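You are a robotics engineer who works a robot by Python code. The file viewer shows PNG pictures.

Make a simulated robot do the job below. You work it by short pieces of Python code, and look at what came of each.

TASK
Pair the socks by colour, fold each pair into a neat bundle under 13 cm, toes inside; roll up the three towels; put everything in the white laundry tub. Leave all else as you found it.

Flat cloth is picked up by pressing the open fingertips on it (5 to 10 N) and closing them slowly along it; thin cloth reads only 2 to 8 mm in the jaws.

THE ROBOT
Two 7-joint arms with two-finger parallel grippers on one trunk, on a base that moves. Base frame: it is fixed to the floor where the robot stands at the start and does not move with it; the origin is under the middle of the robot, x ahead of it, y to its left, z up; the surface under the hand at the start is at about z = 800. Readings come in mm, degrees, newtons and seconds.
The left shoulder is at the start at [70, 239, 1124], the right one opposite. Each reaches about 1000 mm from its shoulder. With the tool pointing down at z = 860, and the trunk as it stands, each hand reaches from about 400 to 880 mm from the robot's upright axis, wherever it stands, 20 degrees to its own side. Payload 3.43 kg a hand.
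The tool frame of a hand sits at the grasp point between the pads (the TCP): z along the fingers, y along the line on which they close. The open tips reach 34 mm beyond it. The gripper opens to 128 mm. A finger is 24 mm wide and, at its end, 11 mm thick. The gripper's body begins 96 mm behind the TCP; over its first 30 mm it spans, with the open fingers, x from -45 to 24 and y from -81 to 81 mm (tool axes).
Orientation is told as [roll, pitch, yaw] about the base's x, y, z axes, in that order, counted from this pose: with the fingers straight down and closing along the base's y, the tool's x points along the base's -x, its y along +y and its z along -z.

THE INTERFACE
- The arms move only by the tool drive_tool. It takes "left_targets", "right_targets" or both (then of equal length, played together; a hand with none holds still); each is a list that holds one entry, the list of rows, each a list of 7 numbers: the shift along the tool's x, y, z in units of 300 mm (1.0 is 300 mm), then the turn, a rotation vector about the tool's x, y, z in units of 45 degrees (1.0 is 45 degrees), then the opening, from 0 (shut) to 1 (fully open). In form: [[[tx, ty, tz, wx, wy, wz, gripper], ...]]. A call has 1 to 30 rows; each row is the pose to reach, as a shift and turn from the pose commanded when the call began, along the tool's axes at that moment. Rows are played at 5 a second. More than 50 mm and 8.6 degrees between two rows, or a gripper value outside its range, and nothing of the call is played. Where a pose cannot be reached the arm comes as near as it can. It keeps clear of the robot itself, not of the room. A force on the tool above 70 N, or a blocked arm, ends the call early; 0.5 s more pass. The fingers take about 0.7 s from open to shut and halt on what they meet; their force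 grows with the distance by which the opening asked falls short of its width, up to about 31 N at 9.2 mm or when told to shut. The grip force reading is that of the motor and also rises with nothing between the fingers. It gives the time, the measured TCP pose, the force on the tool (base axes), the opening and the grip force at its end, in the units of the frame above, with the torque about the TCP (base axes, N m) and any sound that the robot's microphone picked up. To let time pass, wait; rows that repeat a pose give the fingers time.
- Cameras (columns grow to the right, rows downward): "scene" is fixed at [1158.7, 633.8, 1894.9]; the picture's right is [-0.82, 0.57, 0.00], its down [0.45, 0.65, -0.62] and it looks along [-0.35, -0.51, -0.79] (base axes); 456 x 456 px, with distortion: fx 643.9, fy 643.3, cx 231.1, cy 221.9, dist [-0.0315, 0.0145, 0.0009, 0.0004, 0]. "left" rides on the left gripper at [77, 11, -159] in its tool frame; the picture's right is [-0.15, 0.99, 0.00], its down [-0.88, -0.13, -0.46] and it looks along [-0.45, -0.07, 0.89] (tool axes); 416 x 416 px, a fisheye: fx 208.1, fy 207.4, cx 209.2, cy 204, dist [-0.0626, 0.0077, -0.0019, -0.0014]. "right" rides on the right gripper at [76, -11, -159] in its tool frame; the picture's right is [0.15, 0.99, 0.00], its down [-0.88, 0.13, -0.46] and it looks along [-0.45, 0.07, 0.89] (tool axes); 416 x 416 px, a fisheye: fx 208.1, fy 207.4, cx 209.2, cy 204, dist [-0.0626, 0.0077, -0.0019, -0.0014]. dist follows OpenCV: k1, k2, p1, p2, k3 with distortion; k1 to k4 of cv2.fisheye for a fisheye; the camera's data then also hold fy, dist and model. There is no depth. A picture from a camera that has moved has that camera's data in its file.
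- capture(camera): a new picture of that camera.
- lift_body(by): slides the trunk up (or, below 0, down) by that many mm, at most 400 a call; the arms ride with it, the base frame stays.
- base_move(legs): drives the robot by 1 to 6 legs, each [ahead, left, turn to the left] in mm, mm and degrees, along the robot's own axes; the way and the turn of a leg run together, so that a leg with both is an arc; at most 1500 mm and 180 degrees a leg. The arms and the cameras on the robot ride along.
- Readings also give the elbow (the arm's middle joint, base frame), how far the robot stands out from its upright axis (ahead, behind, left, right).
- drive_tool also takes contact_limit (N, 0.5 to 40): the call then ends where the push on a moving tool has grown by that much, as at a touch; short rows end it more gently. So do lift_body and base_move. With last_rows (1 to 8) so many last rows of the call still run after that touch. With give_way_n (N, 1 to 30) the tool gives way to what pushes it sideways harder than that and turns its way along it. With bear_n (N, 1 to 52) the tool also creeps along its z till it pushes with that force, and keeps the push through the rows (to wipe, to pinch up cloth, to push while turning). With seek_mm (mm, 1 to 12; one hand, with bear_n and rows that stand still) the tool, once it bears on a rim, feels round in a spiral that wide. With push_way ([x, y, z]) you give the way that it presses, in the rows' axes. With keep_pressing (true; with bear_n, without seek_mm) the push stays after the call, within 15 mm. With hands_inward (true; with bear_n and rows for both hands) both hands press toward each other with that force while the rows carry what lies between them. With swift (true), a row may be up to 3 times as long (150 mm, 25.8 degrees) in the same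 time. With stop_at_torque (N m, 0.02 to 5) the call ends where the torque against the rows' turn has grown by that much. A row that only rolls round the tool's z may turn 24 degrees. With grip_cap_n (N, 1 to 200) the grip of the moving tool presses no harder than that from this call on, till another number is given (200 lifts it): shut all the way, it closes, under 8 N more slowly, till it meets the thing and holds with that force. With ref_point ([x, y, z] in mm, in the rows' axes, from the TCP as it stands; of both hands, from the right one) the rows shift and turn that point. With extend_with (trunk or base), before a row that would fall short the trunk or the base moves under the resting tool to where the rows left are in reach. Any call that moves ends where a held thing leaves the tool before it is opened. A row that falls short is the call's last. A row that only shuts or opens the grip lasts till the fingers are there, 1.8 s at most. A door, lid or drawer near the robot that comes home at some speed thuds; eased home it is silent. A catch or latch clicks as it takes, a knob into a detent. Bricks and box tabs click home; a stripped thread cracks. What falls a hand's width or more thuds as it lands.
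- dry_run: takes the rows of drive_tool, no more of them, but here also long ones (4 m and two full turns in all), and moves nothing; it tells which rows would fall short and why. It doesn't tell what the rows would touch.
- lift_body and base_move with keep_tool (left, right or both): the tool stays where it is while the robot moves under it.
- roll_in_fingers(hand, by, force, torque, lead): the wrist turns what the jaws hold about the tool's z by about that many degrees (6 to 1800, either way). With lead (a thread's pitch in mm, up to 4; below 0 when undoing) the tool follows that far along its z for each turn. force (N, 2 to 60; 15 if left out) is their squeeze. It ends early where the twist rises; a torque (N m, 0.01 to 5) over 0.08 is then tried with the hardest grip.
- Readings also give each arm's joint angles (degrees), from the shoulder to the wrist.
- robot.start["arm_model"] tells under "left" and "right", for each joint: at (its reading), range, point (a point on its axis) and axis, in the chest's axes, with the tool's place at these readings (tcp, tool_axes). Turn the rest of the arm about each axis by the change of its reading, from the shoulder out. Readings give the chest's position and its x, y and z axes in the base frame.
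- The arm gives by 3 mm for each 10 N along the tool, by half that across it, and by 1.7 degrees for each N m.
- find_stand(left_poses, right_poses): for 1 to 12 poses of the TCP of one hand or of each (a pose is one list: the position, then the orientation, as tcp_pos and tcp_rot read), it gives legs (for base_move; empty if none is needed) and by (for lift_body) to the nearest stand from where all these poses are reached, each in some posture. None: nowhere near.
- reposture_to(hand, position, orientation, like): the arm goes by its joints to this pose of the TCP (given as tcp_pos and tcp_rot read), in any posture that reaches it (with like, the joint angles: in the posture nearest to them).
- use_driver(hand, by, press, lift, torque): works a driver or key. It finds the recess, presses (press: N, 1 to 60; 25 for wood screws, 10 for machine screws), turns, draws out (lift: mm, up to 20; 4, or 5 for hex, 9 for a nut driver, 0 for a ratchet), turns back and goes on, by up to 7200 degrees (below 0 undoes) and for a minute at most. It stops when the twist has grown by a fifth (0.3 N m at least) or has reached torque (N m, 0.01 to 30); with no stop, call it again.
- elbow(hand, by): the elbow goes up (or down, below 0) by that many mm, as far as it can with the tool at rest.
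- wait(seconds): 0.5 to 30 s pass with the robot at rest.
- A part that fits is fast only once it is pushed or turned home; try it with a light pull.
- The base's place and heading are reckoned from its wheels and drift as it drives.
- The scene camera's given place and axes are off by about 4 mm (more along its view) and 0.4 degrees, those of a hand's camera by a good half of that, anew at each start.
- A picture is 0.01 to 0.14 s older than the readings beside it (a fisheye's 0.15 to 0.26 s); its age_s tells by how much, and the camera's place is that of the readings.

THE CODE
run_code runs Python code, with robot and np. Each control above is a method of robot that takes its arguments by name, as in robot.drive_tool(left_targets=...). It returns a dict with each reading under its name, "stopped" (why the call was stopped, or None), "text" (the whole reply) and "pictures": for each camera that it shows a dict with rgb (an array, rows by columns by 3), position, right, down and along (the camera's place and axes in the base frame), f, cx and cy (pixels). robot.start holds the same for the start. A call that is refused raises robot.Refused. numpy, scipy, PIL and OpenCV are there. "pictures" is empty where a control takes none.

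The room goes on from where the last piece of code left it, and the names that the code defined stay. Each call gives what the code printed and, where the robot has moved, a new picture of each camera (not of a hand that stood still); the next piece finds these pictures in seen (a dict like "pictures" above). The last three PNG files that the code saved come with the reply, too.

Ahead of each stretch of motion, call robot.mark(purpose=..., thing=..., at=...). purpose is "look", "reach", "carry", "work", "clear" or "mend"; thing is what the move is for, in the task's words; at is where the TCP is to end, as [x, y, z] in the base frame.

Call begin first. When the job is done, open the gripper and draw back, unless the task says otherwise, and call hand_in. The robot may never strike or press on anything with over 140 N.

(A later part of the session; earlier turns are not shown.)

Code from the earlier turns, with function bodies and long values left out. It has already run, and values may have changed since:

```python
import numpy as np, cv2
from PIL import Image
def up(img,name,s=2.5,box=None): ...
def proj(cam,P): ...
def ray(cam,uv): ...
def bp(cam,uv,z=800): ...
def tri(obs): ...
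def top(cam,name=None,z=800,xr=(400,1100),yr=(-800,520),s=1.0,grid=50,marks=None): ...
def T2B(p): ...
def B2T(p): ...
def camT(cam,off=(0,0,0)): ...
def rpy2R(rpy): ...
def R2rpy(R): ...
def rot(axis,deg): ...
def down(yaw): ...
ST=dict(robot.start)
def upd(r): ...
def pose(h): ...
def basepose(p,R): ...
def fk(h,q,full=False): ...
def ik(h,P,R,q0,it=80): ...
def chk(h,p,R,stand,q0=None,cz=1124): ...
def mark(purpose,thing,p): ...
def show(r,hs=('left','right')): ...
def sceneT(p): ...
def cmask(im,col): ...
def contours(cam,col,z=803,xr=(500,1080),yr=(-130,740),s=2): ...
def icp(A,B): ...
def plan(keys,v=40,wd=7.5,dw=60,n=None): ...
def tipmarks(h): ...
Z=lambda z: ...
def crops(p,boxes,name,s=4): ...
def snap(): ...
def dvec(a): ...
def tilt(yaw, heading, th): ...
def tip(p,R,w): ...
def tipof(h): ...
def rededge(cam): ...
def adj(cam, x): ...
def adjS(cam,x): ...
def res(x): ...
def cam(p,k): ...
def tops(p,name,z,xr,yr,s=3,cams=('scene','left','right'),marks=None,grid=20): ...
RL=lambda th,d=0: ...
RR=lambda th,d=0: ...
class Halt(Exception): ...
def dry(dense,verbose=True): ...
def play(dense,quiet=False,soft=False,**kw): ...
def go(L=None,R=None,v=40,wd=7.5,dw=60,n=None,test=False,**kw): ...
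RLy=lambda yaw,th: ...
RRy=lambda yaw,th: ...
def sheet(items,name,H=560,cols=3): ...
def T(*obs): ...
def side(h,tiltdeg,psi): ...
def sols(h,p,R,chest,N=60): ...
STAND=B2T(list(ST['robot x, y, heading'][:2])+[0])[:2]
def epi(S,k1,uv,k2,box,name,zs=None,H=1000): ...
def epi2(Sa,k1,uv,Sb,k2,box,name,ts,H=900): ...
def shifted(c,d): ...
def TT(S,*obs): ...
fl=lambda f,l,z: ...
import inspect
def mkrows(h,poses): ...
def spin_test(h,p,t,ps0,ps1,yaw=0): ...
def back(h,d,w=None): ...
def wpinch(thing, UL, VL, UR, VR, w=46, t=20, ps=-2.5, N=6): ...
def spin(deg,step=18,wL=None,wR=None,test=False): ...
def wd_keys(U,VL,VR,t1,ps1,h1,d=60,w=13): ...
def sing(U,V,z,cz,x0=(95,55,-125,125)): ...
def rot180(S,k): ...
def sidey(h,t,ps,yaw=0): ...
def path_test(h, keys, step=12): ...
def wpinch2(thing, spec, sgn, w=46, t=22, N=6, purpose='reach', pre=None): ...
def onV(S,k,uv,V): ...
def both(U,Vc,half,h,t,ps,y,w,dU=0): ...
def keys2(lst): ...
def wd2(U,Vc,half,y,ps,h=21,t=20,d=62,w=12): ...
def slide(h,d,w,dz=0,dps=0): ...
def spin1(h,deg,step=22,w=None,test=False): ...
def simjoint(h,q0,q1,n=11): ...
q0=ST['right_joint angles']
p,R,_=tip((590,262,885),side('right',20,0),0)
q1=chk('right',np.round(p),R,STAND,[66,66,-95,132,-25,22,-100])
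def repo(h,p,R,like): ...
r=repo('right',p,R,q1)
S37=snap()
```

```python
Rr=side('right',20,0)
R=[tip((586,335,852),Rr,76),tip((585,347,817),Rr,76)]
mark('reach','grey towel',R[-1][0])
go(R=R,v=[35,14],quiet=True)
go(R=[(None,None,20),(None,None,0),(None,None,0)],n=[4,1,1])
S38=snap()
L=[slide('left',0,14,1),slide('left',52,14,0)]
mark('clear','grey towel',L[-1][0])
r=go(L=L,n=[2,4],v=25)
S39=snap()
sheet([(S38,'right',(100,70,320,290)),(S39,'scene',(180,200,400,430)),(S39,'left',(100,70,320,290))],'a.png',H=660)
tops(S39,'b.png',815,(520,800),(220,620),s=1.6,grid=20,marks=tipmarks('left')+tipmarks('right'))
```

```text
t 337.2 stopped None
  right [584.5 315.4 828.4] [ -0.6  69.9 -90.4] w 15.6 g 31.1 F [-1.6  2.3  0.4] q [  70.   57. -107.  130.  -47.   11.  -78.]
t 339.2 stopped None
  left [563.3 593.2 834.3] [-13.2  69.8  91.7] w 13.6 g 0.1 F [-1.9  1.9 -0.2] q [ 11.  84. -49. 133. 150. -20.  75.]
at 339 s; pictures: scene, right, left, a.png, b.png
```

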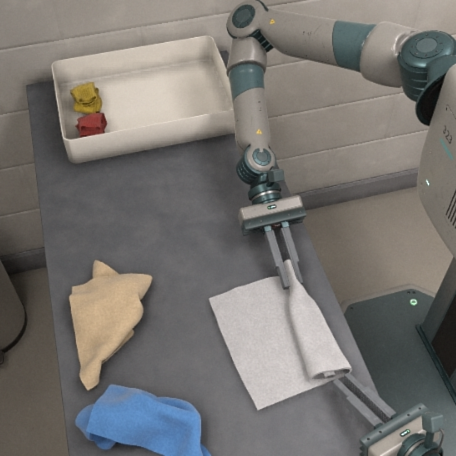

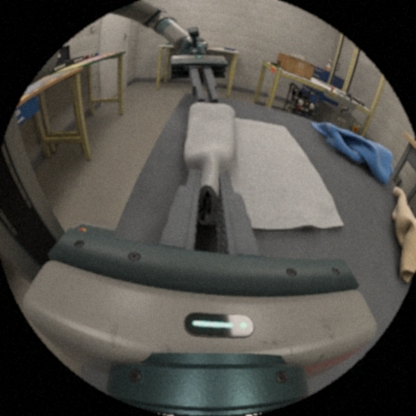

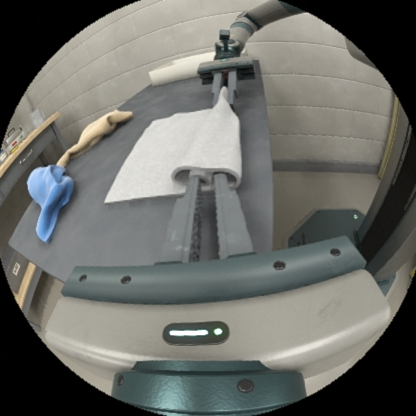

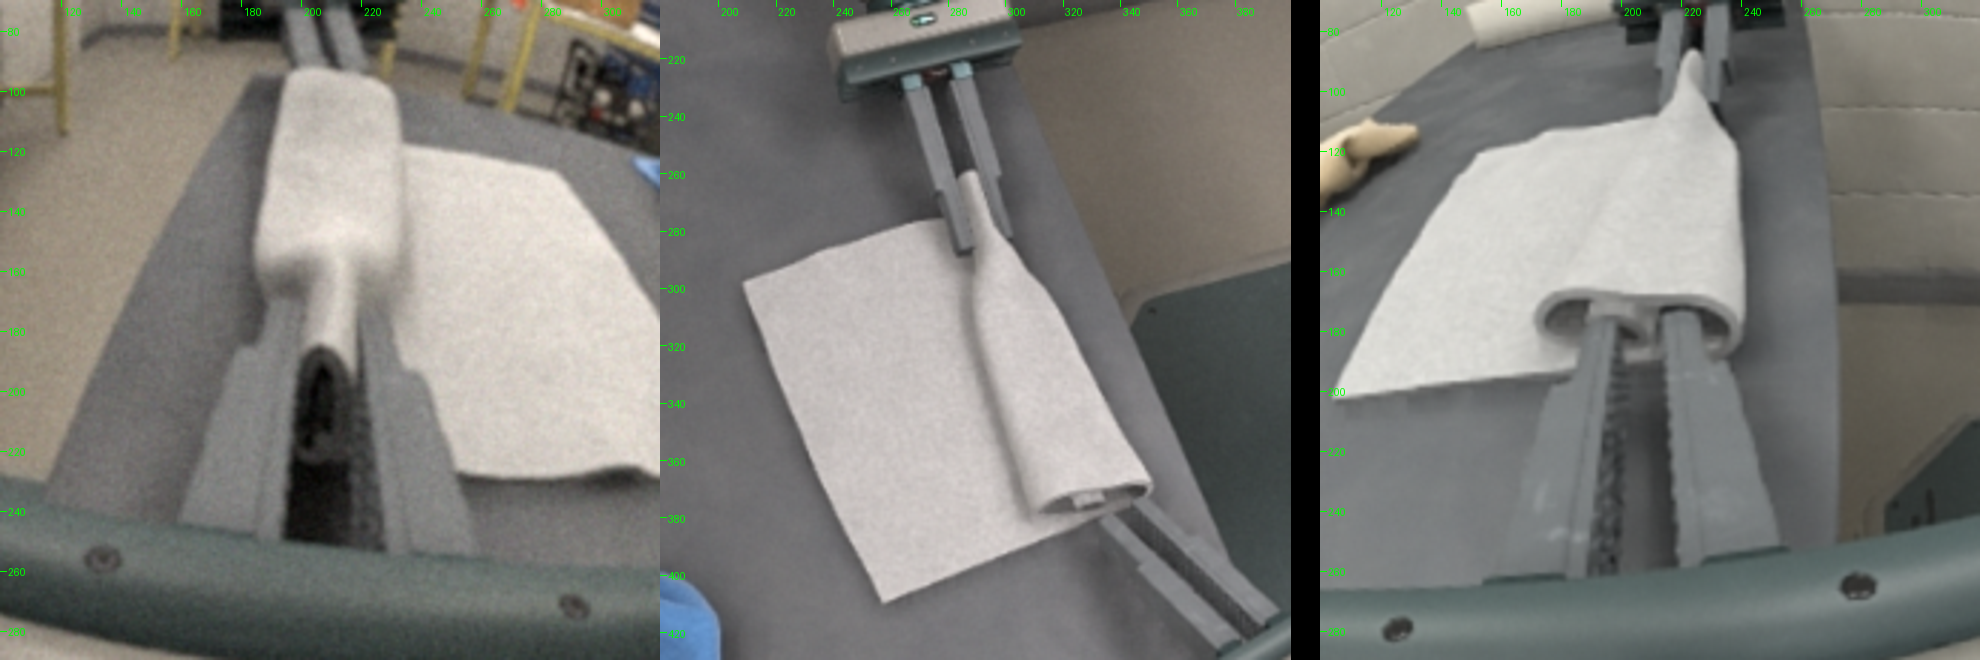

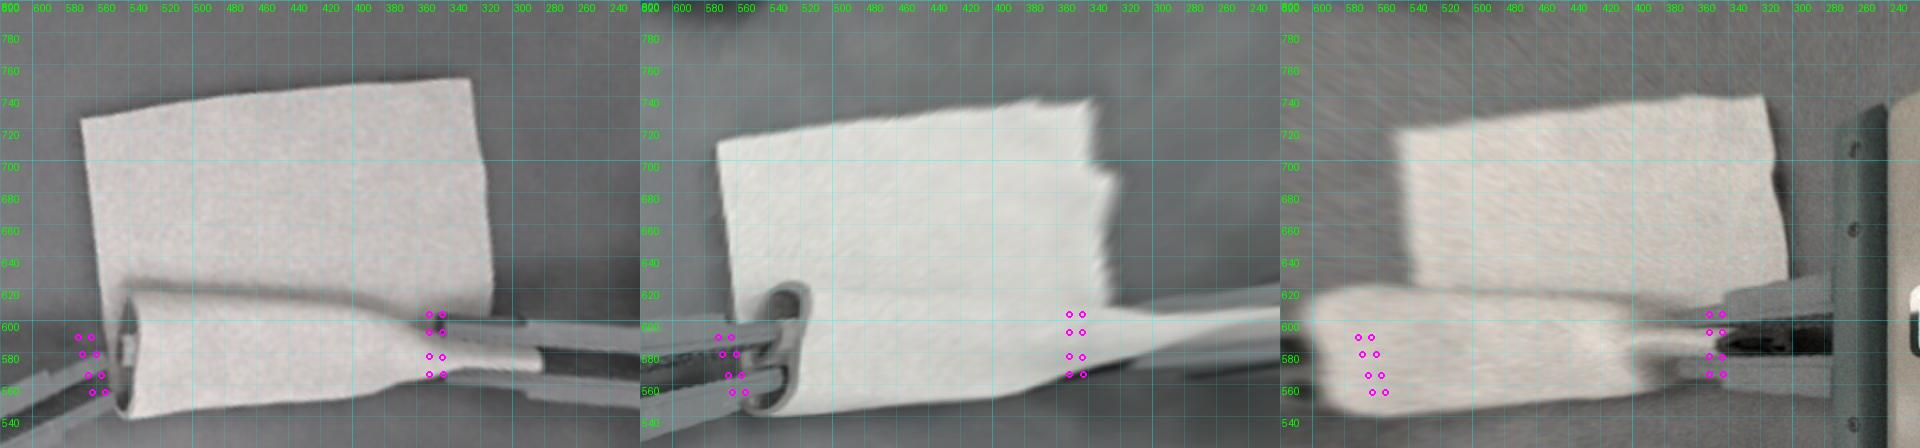

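```python
pA,RA,_=tip((575,575,880),sidey('left',20,350,12),14)
qA=chk('left',np.round(pA),RA,STAND)
pB,RB,_=tip((585,560,885),side('left',20,0),14)
qB=chk('left',np.round(pB),RB,STAND,[66,66,-95,132,-25,22,-100])
simjoint('left',qA,qB)
```

```text
left [568. 606. 892.] [  7.  86. -35. 133. 147. -29.  81.] 0.2 0.0 elbow [ 286. 1039. 1083.]
left [585. 592. 897.] [ 73.  81. -98. 126. -27.  39. -94.] 0.0 0.0 elbow [ 351. 1030. 1091.]
0.0 tip [579. 572. 876.] minz 859 elb [ 290. 1037. 1078.]
0.1 tip [618. 593. 849.] minz 818 elb [ 295. 1036. 1075.]
0.2 tip [659. 612. 843.] minz 811 elb [ 300. 1035. 1072.]
0.3 tip [696. 624. 856.] minz 823 elb [ 305. 1034. 1070.]
0.4 tip [721. 625. 882.] minz 850 elb [ 312. 1034. 1069.]
0.5 tip [730. 616. 912.] minz 854 elb [ 319. 1033. 1069.]
0.6 tip [721. 597. 938.] minz 873 elb [ 326. 1032. 1070.]
0.7 tip [697. 575. 952.] minz 875 elb [ 333. 1031. 1072.]
0.8 tip [662. 557. 947.] minz 864 elb [ 341. 1030. 1075.]
0.9 tip [623. 549. 922.] minz 867 elb [ 348. 1029. 1080.]
1.0 tip [589. 558. 881.] minz 870 elb [ 355. 1028. 1086.]
at 339 s; pictures: none, as the robot has not moved
```

```python
pA,RA,_=tip((578,575,905),sidey('left',20,345,12),14)
pB,RB,_=tip((583,555,895),side('left',20,0),14)
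mark('reach','grey towel',(580,550,829))
go(L=[(pA,RA,40)],v=30)
qB=chk('left',np.round(pB),RB,STAND,[66,66,-95,132,-25,22,-100])
r=repo('left',pB,RB,qB)
S40=snap()
tops(S40,'b.png',812,(520,800),(260,620),s=1.7,grid=20,marks=tipmarks('left')+tipmarks('right'))
```

```text
t 340.5 stopped None
  left [571.  606.3 916.4] [-35.1  64.9  64.5] w 39.6 g 0.0 F [-2.1  2.7 -0.4] q [ 17.  90. -42. 135. 151. -28.  76.]
left [583. 587. 907.] [ 75.  81. -98. 127. -28.  39. -92.] 0.0 0.0 elbow [ 350. 1030. 1094.]
t 345.9 stopped None
  left [582.7 587.6 906.2] [ 0.1 70.1 90.2] w 39.6 g 0.0 F [-1.3  2.9  0.1] q [ 70.  82. -92. 128. -29.  39. -91.]
{'left_elbow': array([ 344., 1030., 1089.]), 'right_elbow': array([ 498., -212., 1029.])}
at 346 s; pictures: scene, left, b.png
```

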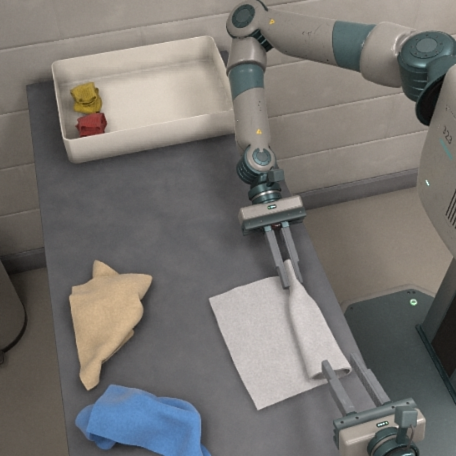

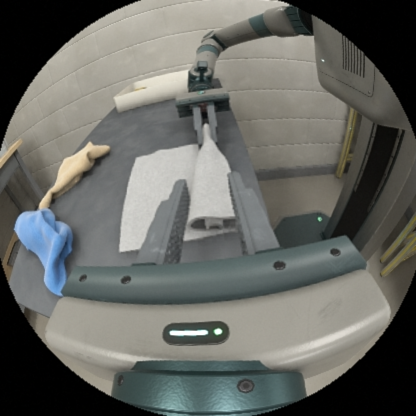

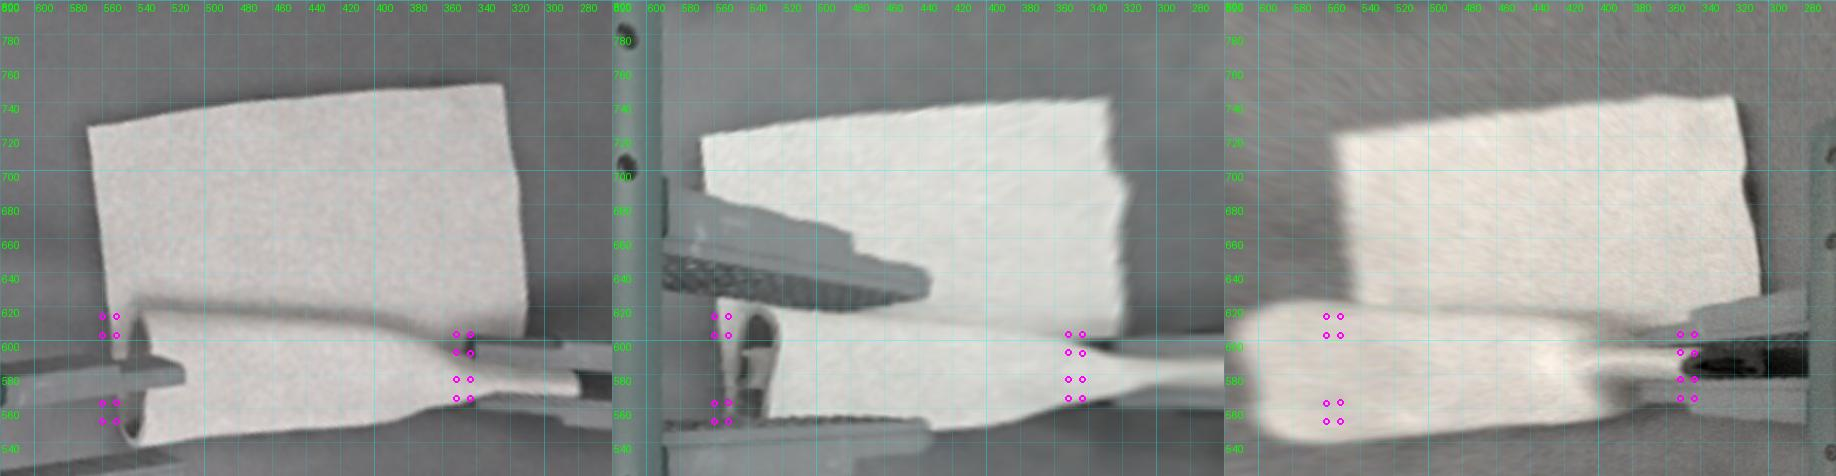

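```python
Rl=side('left',20,0)
L=[tip((580,522,850),Rl,94),tip((579,514,817),Rl,94)]
mark('reach','grey towel',L[-1][0])
go(L=L,v=[30,14],quiet=True)
go(L=[(None,None,20),(None,None,0),(None,None,0)],n=[5,1,1])
S41=snap()
K=[both(602,420,84,55,14,0,0,0,dU=-2),both(655,390,86,108,4,0,0,0)]
mark('work','grey towel',K[-1][0][0])
r=go(**keys2(K),v=24)
print({k:np.round(B2T(ST[k])) for k in ST if 'elbow' in k})
S42=snap()
sheet([(S41,'left',(100,70,320,290)),(S42,'scene',(170,180,400,410)),(S42,'left',(100,70,320,290))],'a.png',H=660)
tops(S42,'b.png',803,(520,800),(200,560),s=1.7,grid=20,cams=('scene',))
```

```text
t 351.0 stopped None
  left [579.1 545.7 829.1] [ 0.4 69.9 90.3] w 15.6 g 29.5 F [-1.5  2.4  0.8] q [ 62.  74. -96. 126. -31.  30. -98.]
t 352.6 stopped None
  left [654.5 508.9 910.5] [-1.3 86.  88.5] w 15.6 g 29.2 F [-0.6  1.6 -1.4] q [  59.   66.  -84.  117.  -10.   37. -108.]
  right [654.4 270.7 910.8] [  1.3  86.1 -88.5] w 15.2 g 30.4 F [-1.9  2.9 -2.1] q [ 52.  61. -75. 119. -20.  33. -98.]
{'left_elbow': array([ 436.,  987., 1021.]), 'right_elbow': array([ 447., -228.,  985.])}
at 353 s; pictures: scene, right, left, a.png, b.png
```

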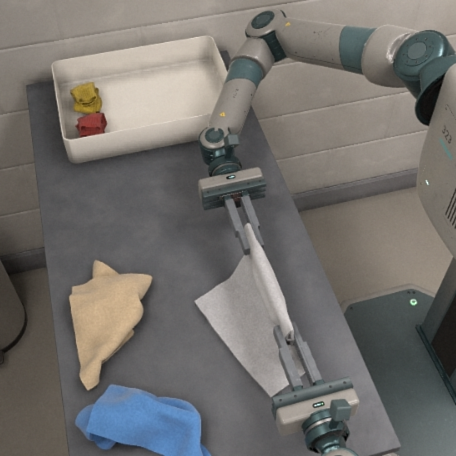

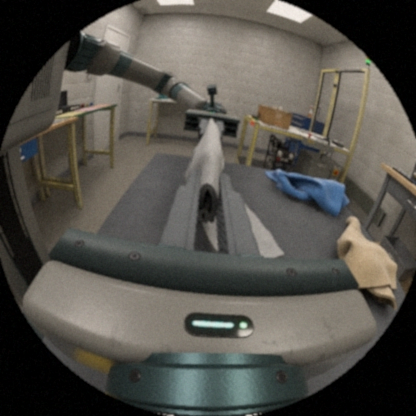

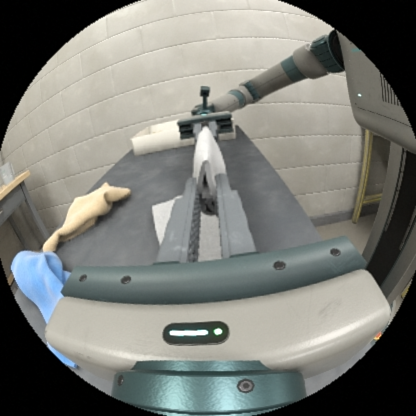

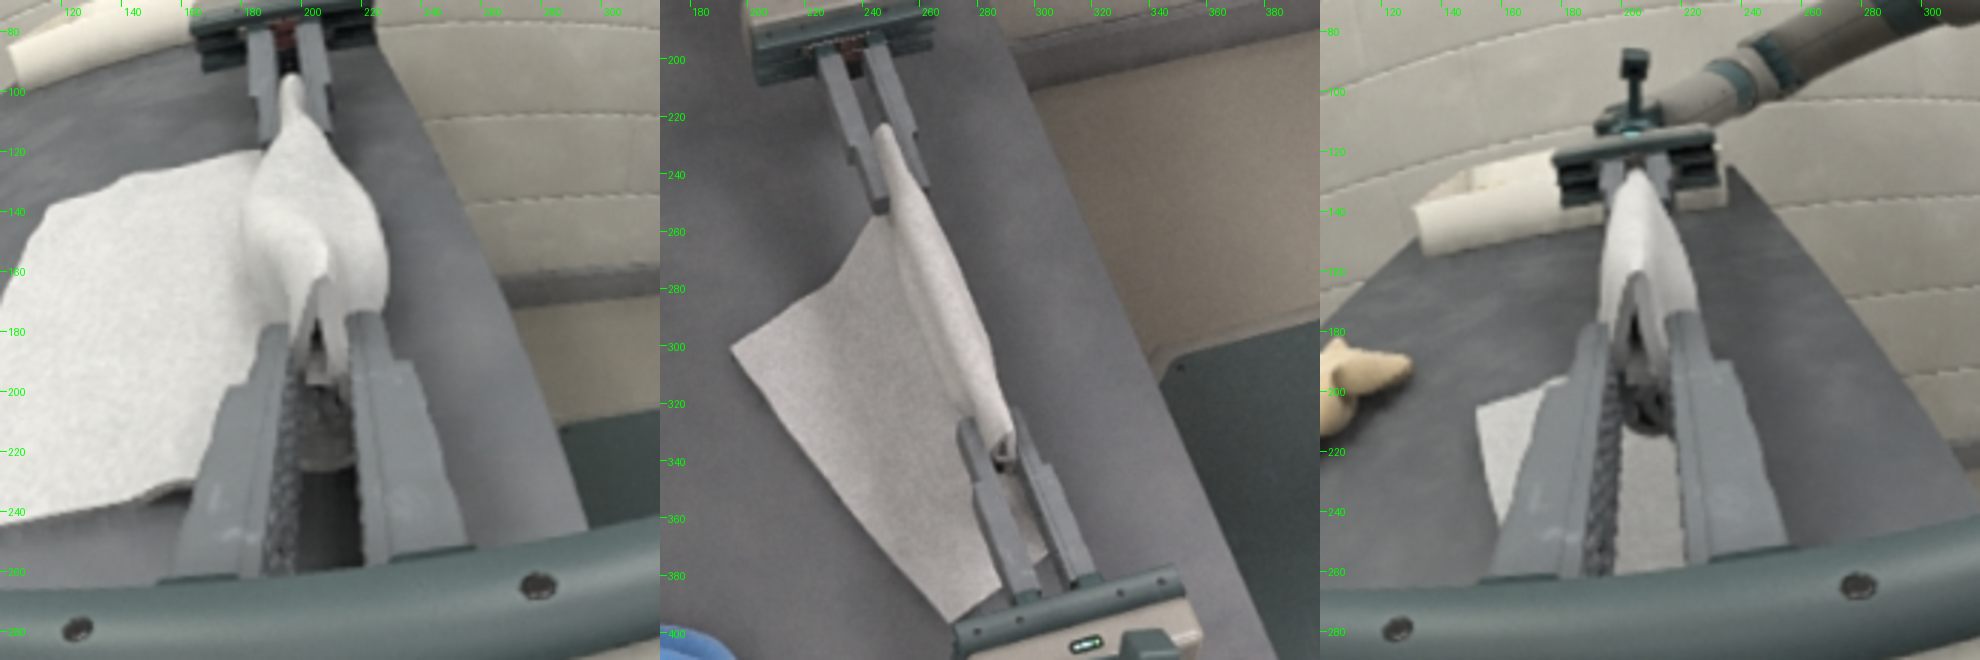

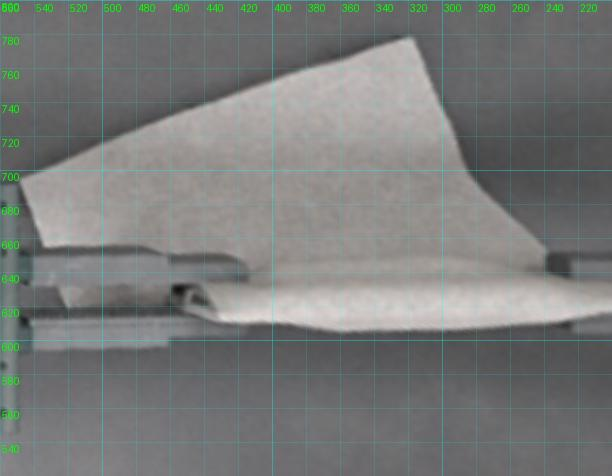

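```python
r=spin(190,step=18)
S43=snap()
I=np.hstack([rot180(S43,k)[130:380,70:340] for k in('left','right')])
Image.fromarray(I).resize((int(I.shape[1]*3.5),int(I.shape[0]*3.5)),Image.BICUBIC).save('a.png')
crops(S43,[('scene',(170,180,400,410))],'b.png',4)
```

```text
t 355.5 stopped None
  left [654.7 508.5 910.1] [-66.8 -79.5 -22.8] w 8.4 g 31.8 F [-1.4  1.6 -0.7] q [  91.   62. -125.  118.   20.   38.   53.]
  right [654.8 270.9 910. ] [ 66.9 -79.7  22.6] w 9.6 g 30.0 F [-1.8  3.2 -2.3] q [  91.   57. -126.  119.   28.   34.   46.]
{'left_elbow': array([ 482.,  977., 1107.]), 'right_elbow': array([ 512., -215., 1108.])}
at 356 s; pictures: scene, right, left, a.png, b.png
```

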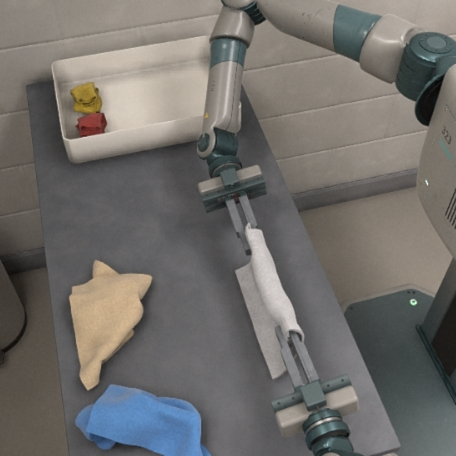

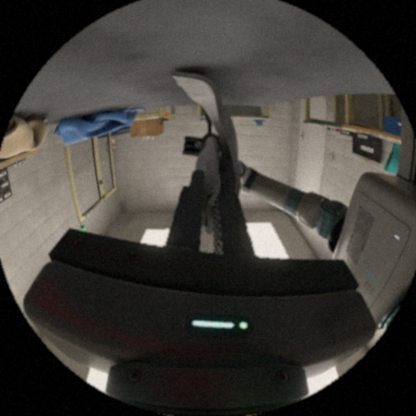

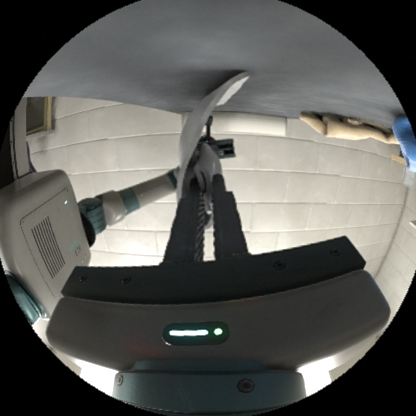

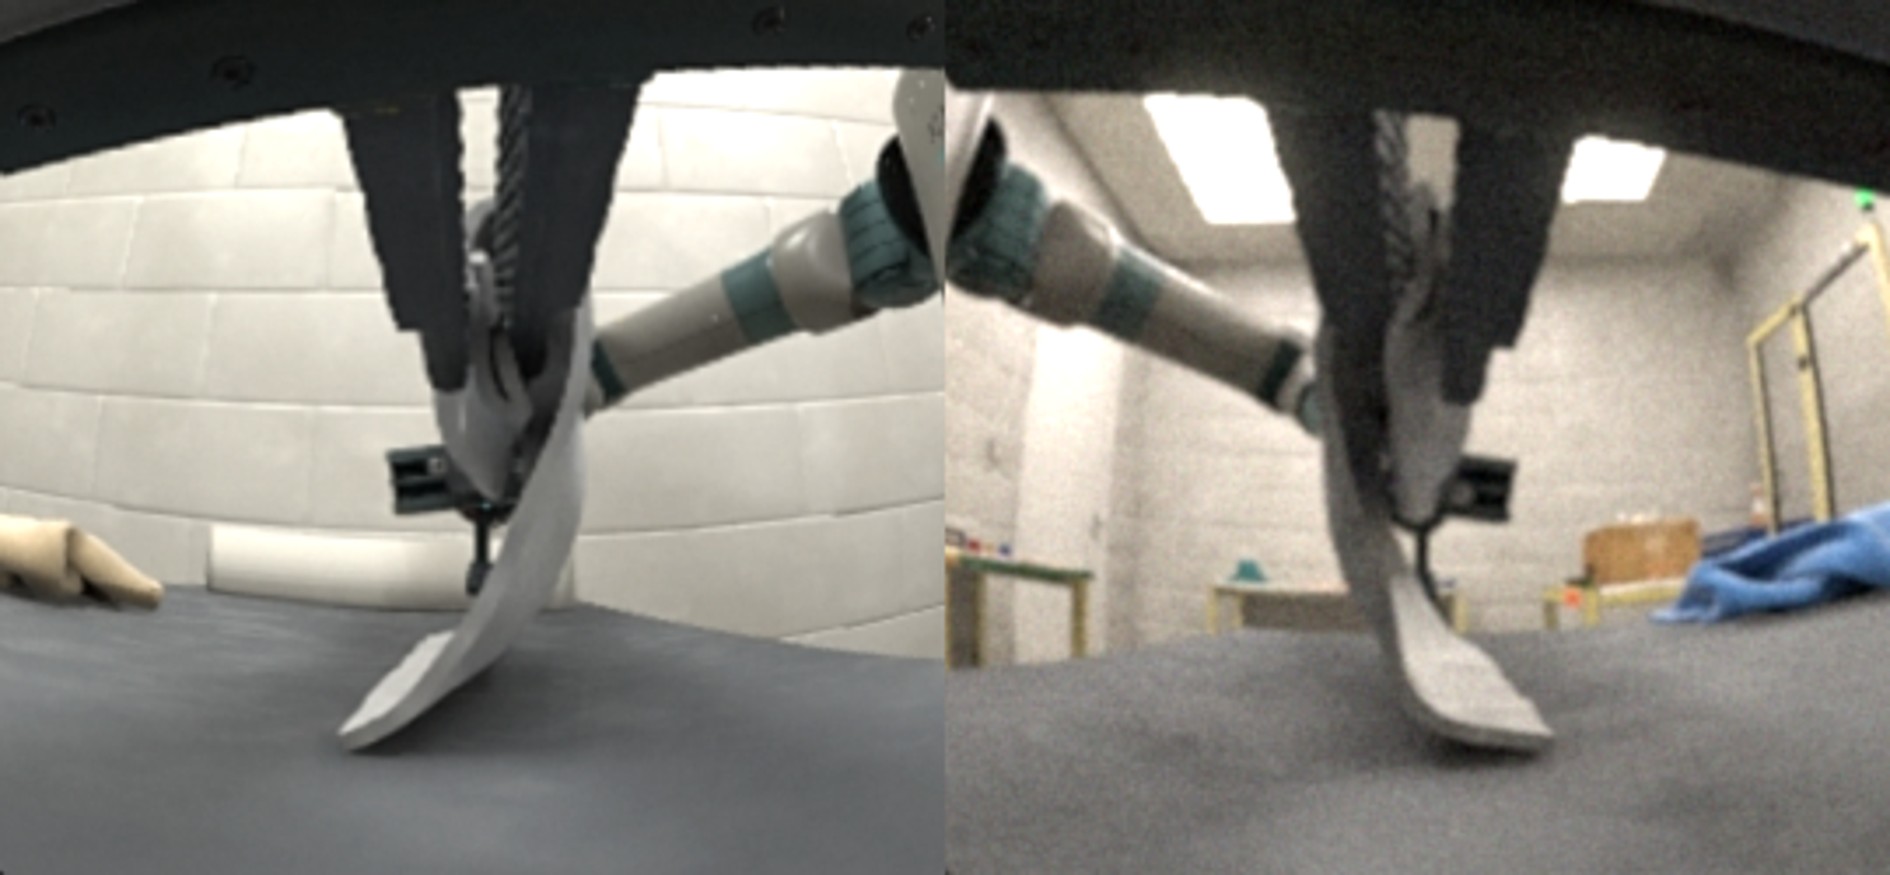

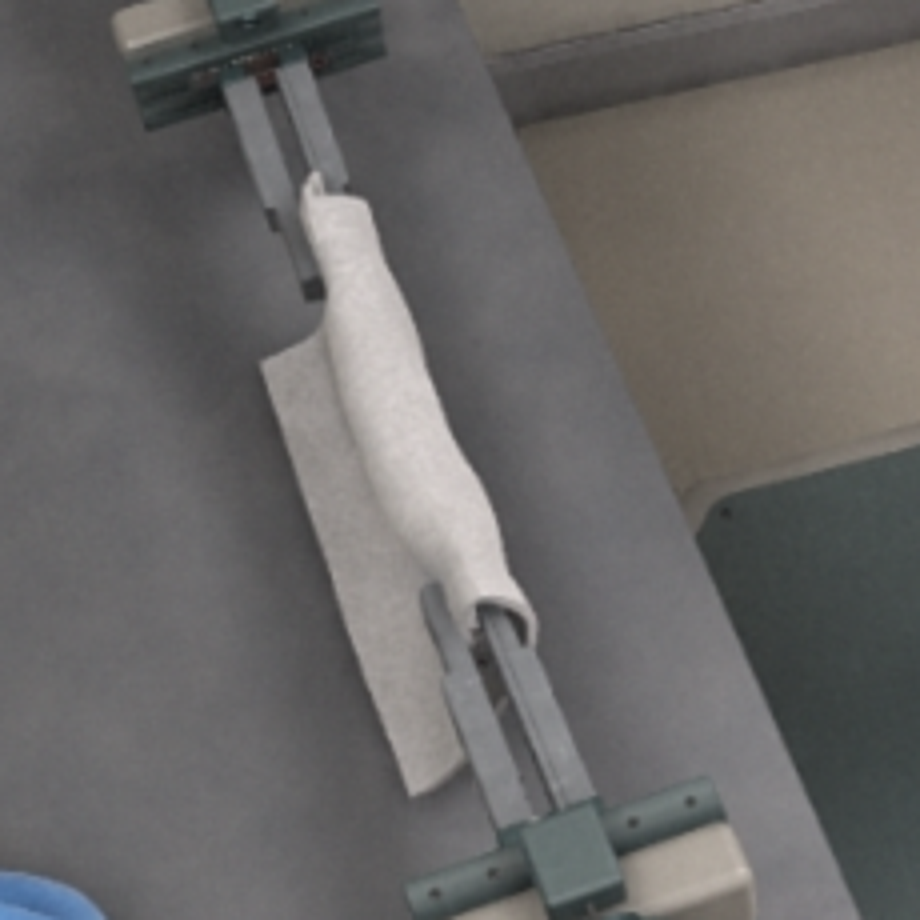

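```python
K=[both(690,388,85,100,10,240,0,0),both(705,386,84,80,18,275,0,0),both(672,385,81,48,25,280,0,0),both(632,385,79,24,29,280,0,0)]
Wd=[both(632,385,79,25,29,280,0,19),both(632,385,79+60,25,29,276,0,19)]
ok=go(**keys2(K+Wd),v=20,test=True)
if ok:
    mark('work','grey towel',K[-1][0][0])
    r=go(**keys2(K),v=[25,20,16,16],wd=8.2)
    S44=snap()
    sheet([(S44,'scene',(170,190,400,420)),(S44,'left',(80,70,340,330)),(S44,'right',(80,70,340,330))],'a.png',H=660)
    tops(S44,'b.png',812,(520,800),(200,560),s=1.7,grid=20,cams=('scene',),marks=tipmarks('left')+tipmarks('right'))
```

```text
20 rows; every row is in reach
t 359.5 stopped None
  left [631.7 494.8 841.1] [-60.9   9.    4.9] w 8.4 g 31.4 F [-1.5  2.3  0.7] q [ 107.   53. -144.  126.   15.   17.  149.]
  right [631.8 275.4 841. ] [60.6  9.2 -4.9] w 9.6 g 29.6 F [-0.9  1.4 -1.5] q [ 104.   49. -141.  126.   21.   13.  145.]
at 359 s; pictures: scene, right, left, a.png, b.png
```

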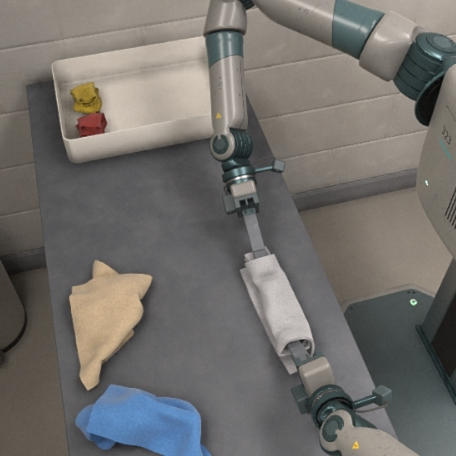

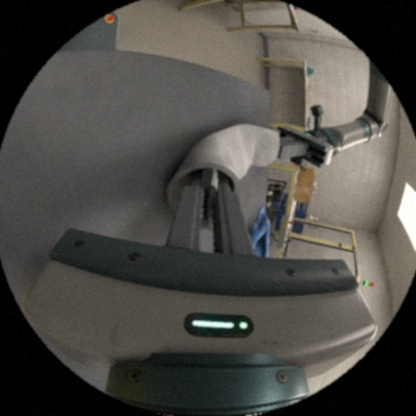

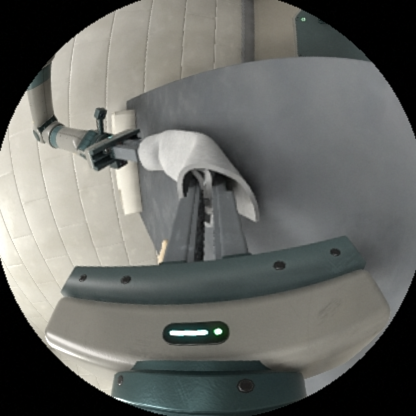

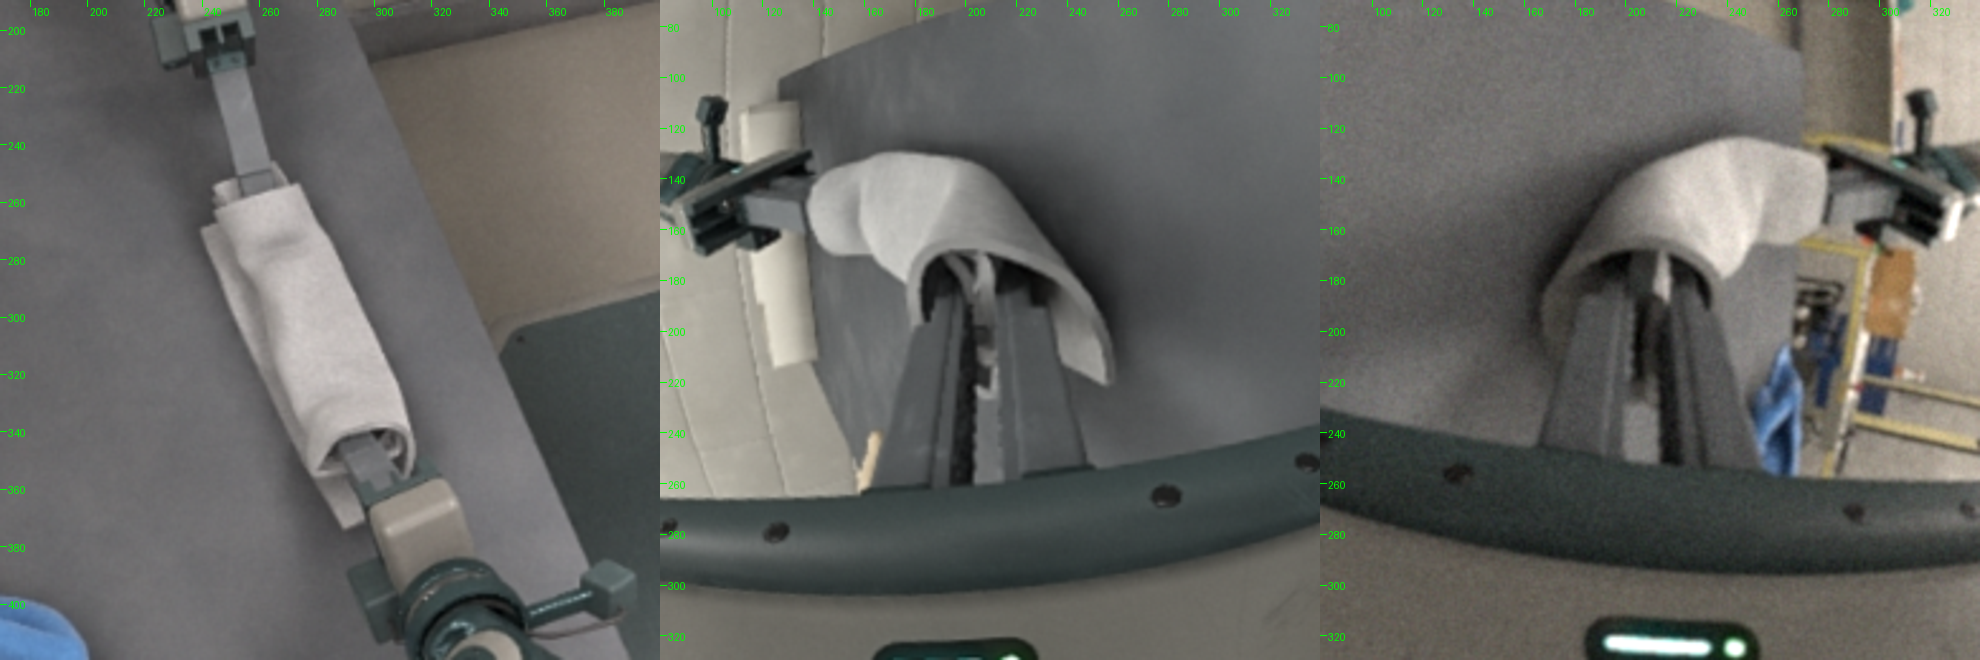

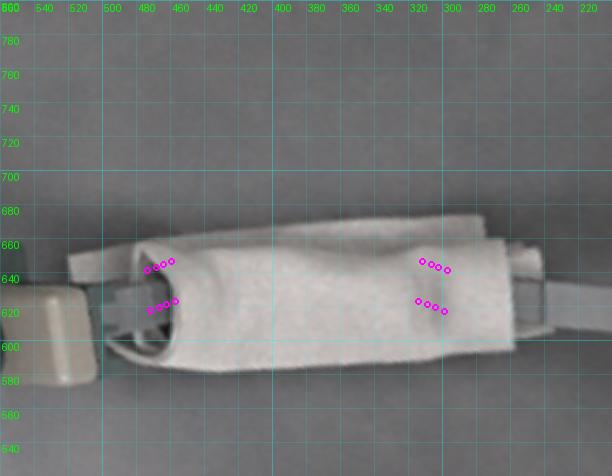

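```python
Wd=[both(632,385,79,25,29,280,0,19),both(632,385,79+62,25,29,276,0,19)]
mark('clear','grey towel',Wd[-1][0][0])
r=go(**keys2(Wd),n=[2,4],v=20)
S45=snap()
sheet([(S45,'scene',(170,190,400,420)),(S45,'left',(100,70,320,290)),(S45,'right',(100,70,320,290))],'a.png',H=660)
tops(S45,'b.png',818,(520,760),(200,560),s=2.5,grid=20,cams=('scene',),marks=tipmarks('left')+tipmarks('right'))
```

```text
t 361.5 stopped None
  left [632.2 555.3 841.7] [-60.5   5.3   2.9] w 18.4 g 0.0 F [-1.9  2.1  0.8] q [ 110.   61. -147.  122.   -2.   25.  158.]
  right [632.  214.2 841.2] [60.8  5.1 -2.9] w 17.4 g 0.4 F [-1.3  2.  -1.4] q [ 109.   56. -147.  124.    7.   21.  150.]
at 362 s; pictures: scene, right, left, a.png, b.png
```

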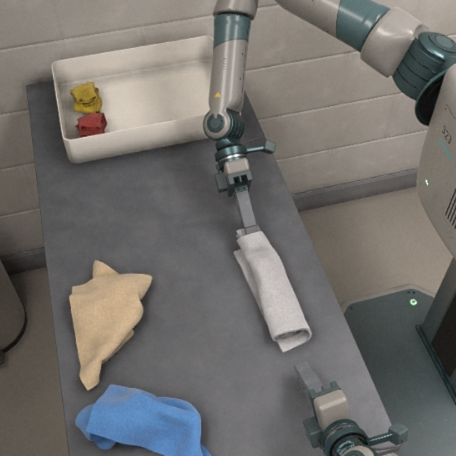

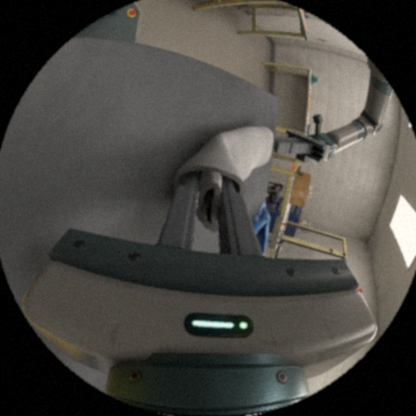

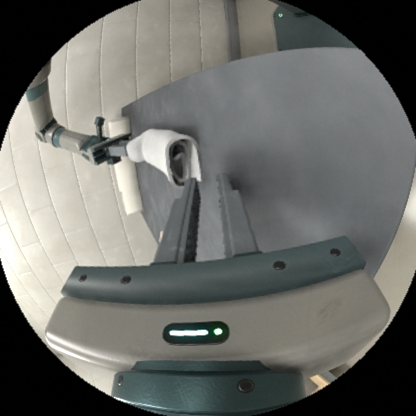

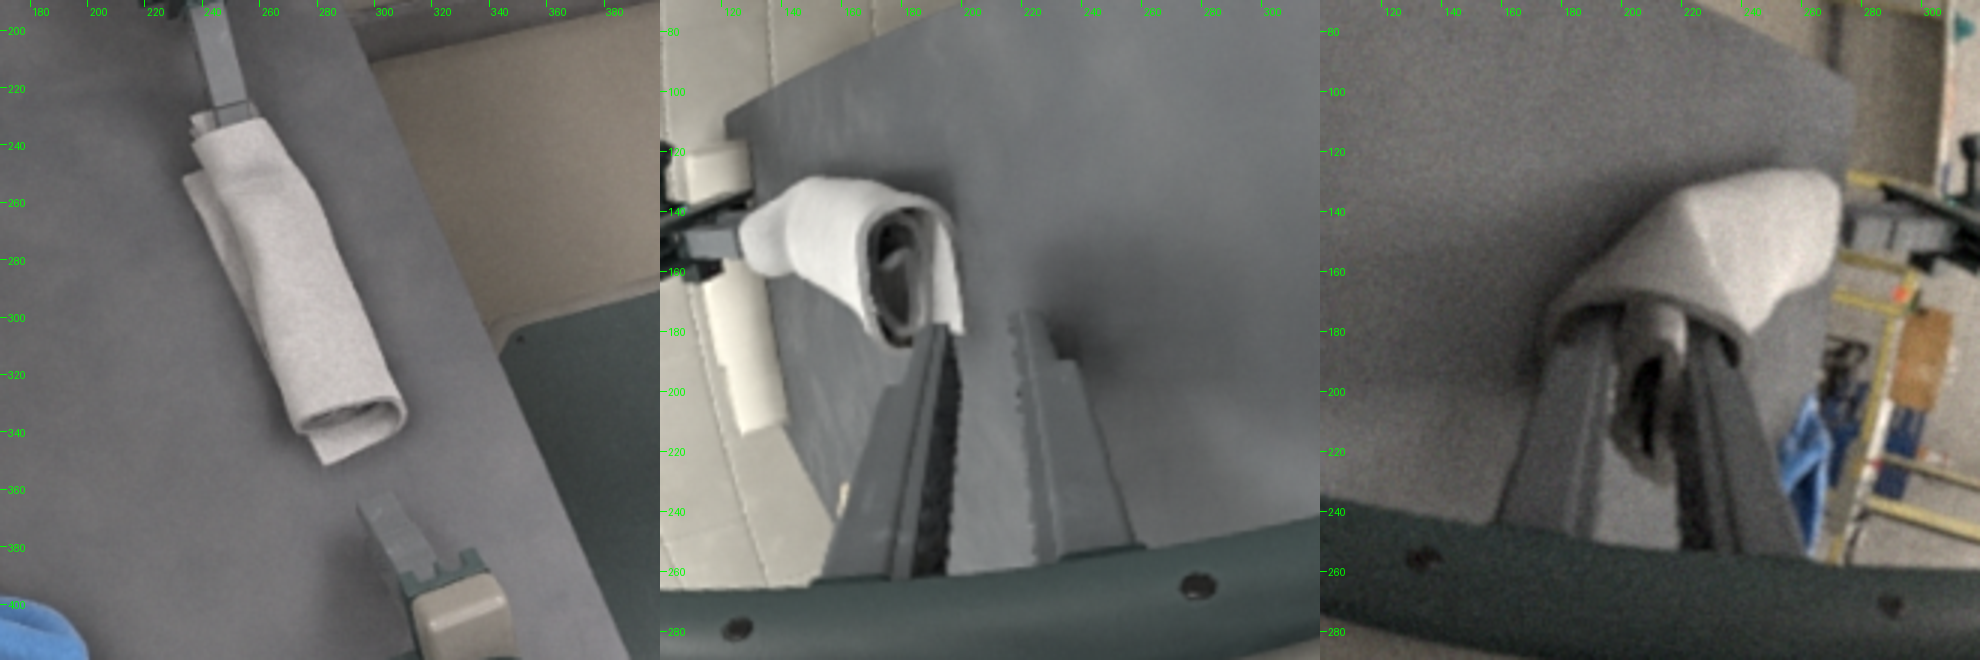

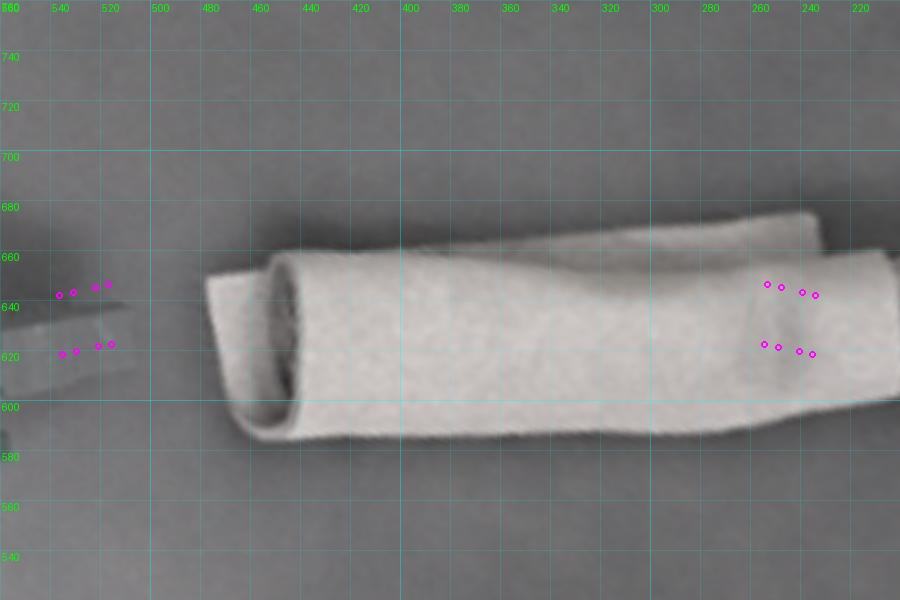

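```python
R=[tip((632,244,829),side('right',29,276),29),tip((632,176,829),side('right',28,272),29)]
mark('clear','grey towel',R[-1][0])
r=go(R=R,n=[2,4],v=20)
S46=snap()
sheet([(S46,'scene',(170,150,400,380)),(S46,'left',(100,70,320,290)),(S46,'right',(100,70,320,290))],'a.png',H=660)
tops(S46,'b.png',818,(520,760),(120,520),s=2.5,grid=20,cams=('scene',),marks=tipmarks('left')+tipmarks('right'))
```

```text
t 363.4 stopped None
  right [632.  146.2 844.4] [62.3  2.  -1. ] w 28.8 g 0.2 F [-1.7  1.9 -1.4] q [ 111.   66. -147.  119.   -7.   33.  156.]
at 363 s; pictures: scene, right, a.png, b.png
```

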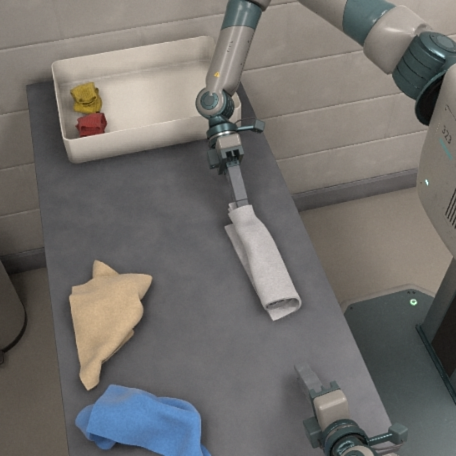

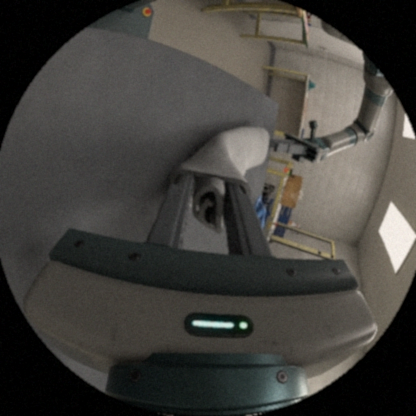

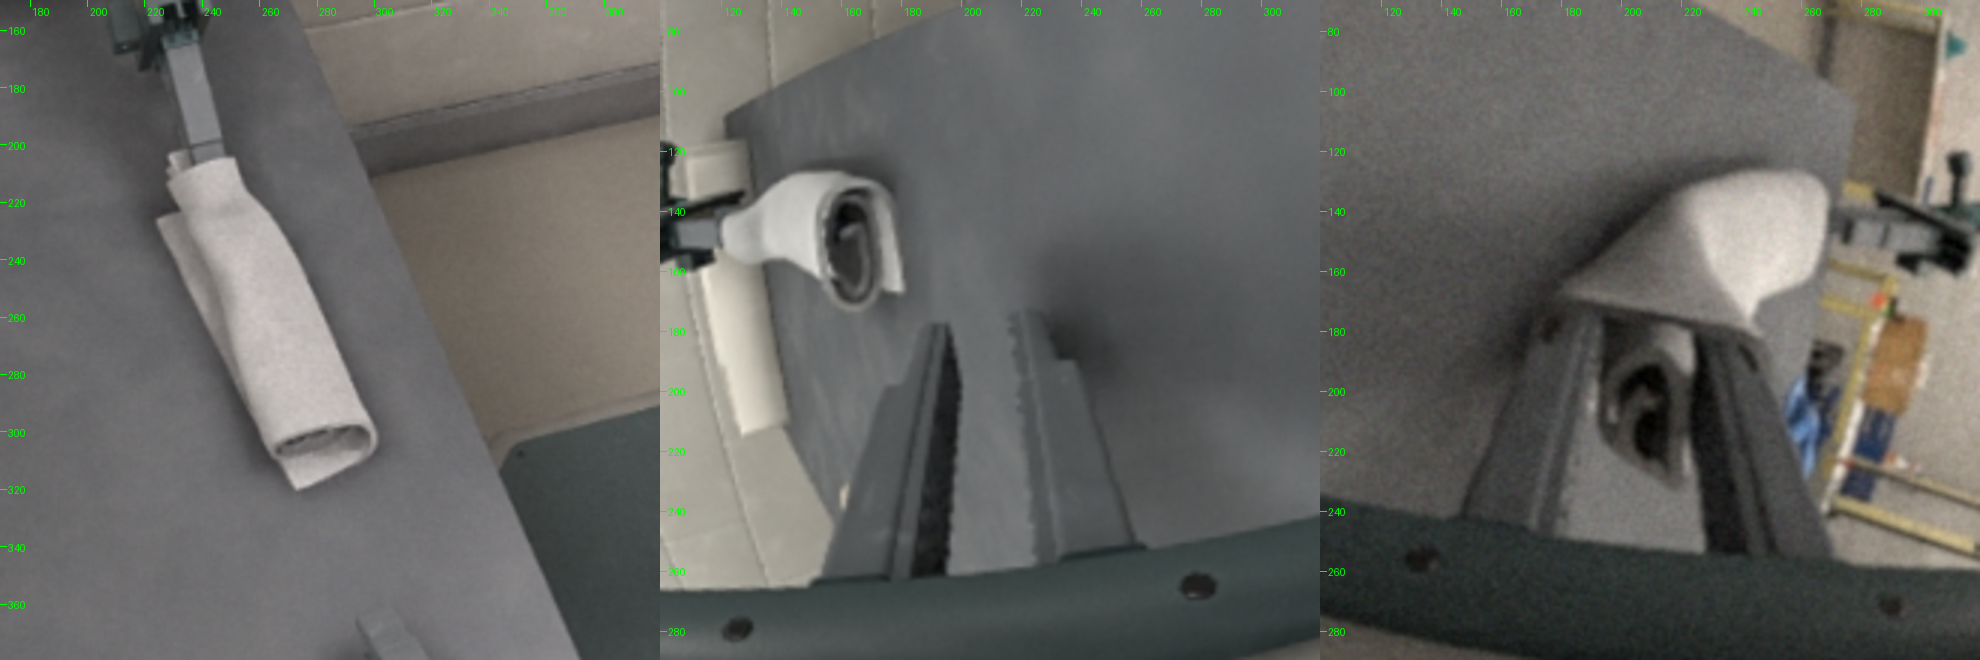

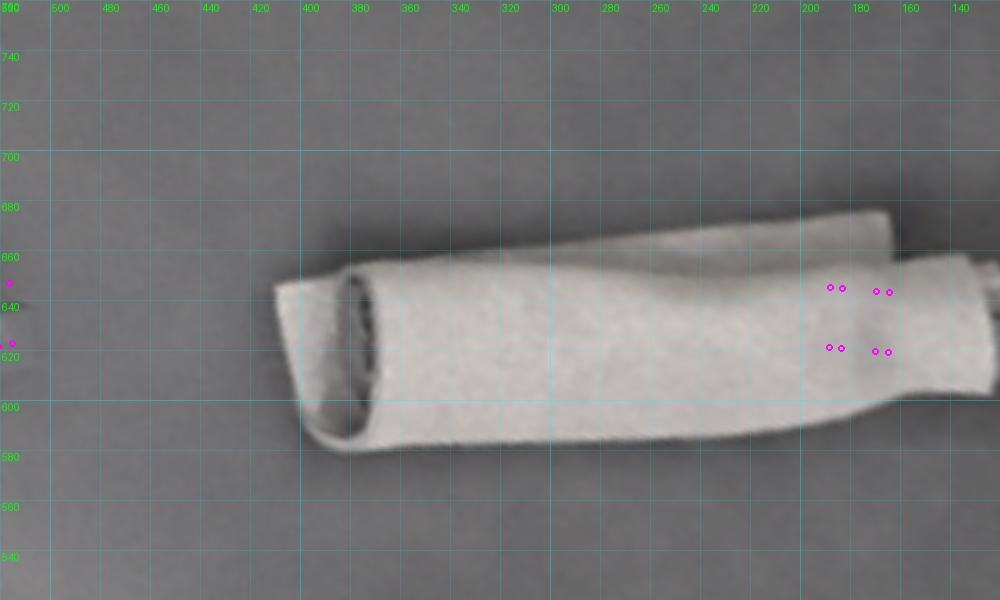

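```python
Rl=side('left',30,270)
L=[tip((622,420,862),Rl,19),tip((618,345,858),Rl,19)]
mark('work','grey towel',(618,374,848))
go(L=L,v=35,quiet=True)
r=go(L=[tip((618,343,828),Rl,19)],v=8,contact_limit=3,soft=True)
print(tipof('left'))
R=[tip((632,170,828),side('right',29,270),23),tip((632,112,830),side('right',36,262),23)]
go(R=R,n=[2,4],v=20,test=True)
```

```text
>> ["stopped in row 4 (left hand): the force on the tool changed by as much as was asked; the commanded pose now lies on the row's line, as far along as the tool got"]
t 367.0 stopped stopped in row 4 (left hand): the force on the tool changed by as much as was asked; the commanded pose now lies on the row's line, as far along as the tool got
  left [618.5 372.7 855.5] [-60.3  -0.2   0.1] w 18.0 g 0.1 F [-2.2  2.1  3.7] q [  97.   41. -128.  130.    6.   -3.  156.]
[618.62866995 343.17585891 838.6545079 ]
6 rows; every row is in reach
at 367 s; pictures: scene, left
```

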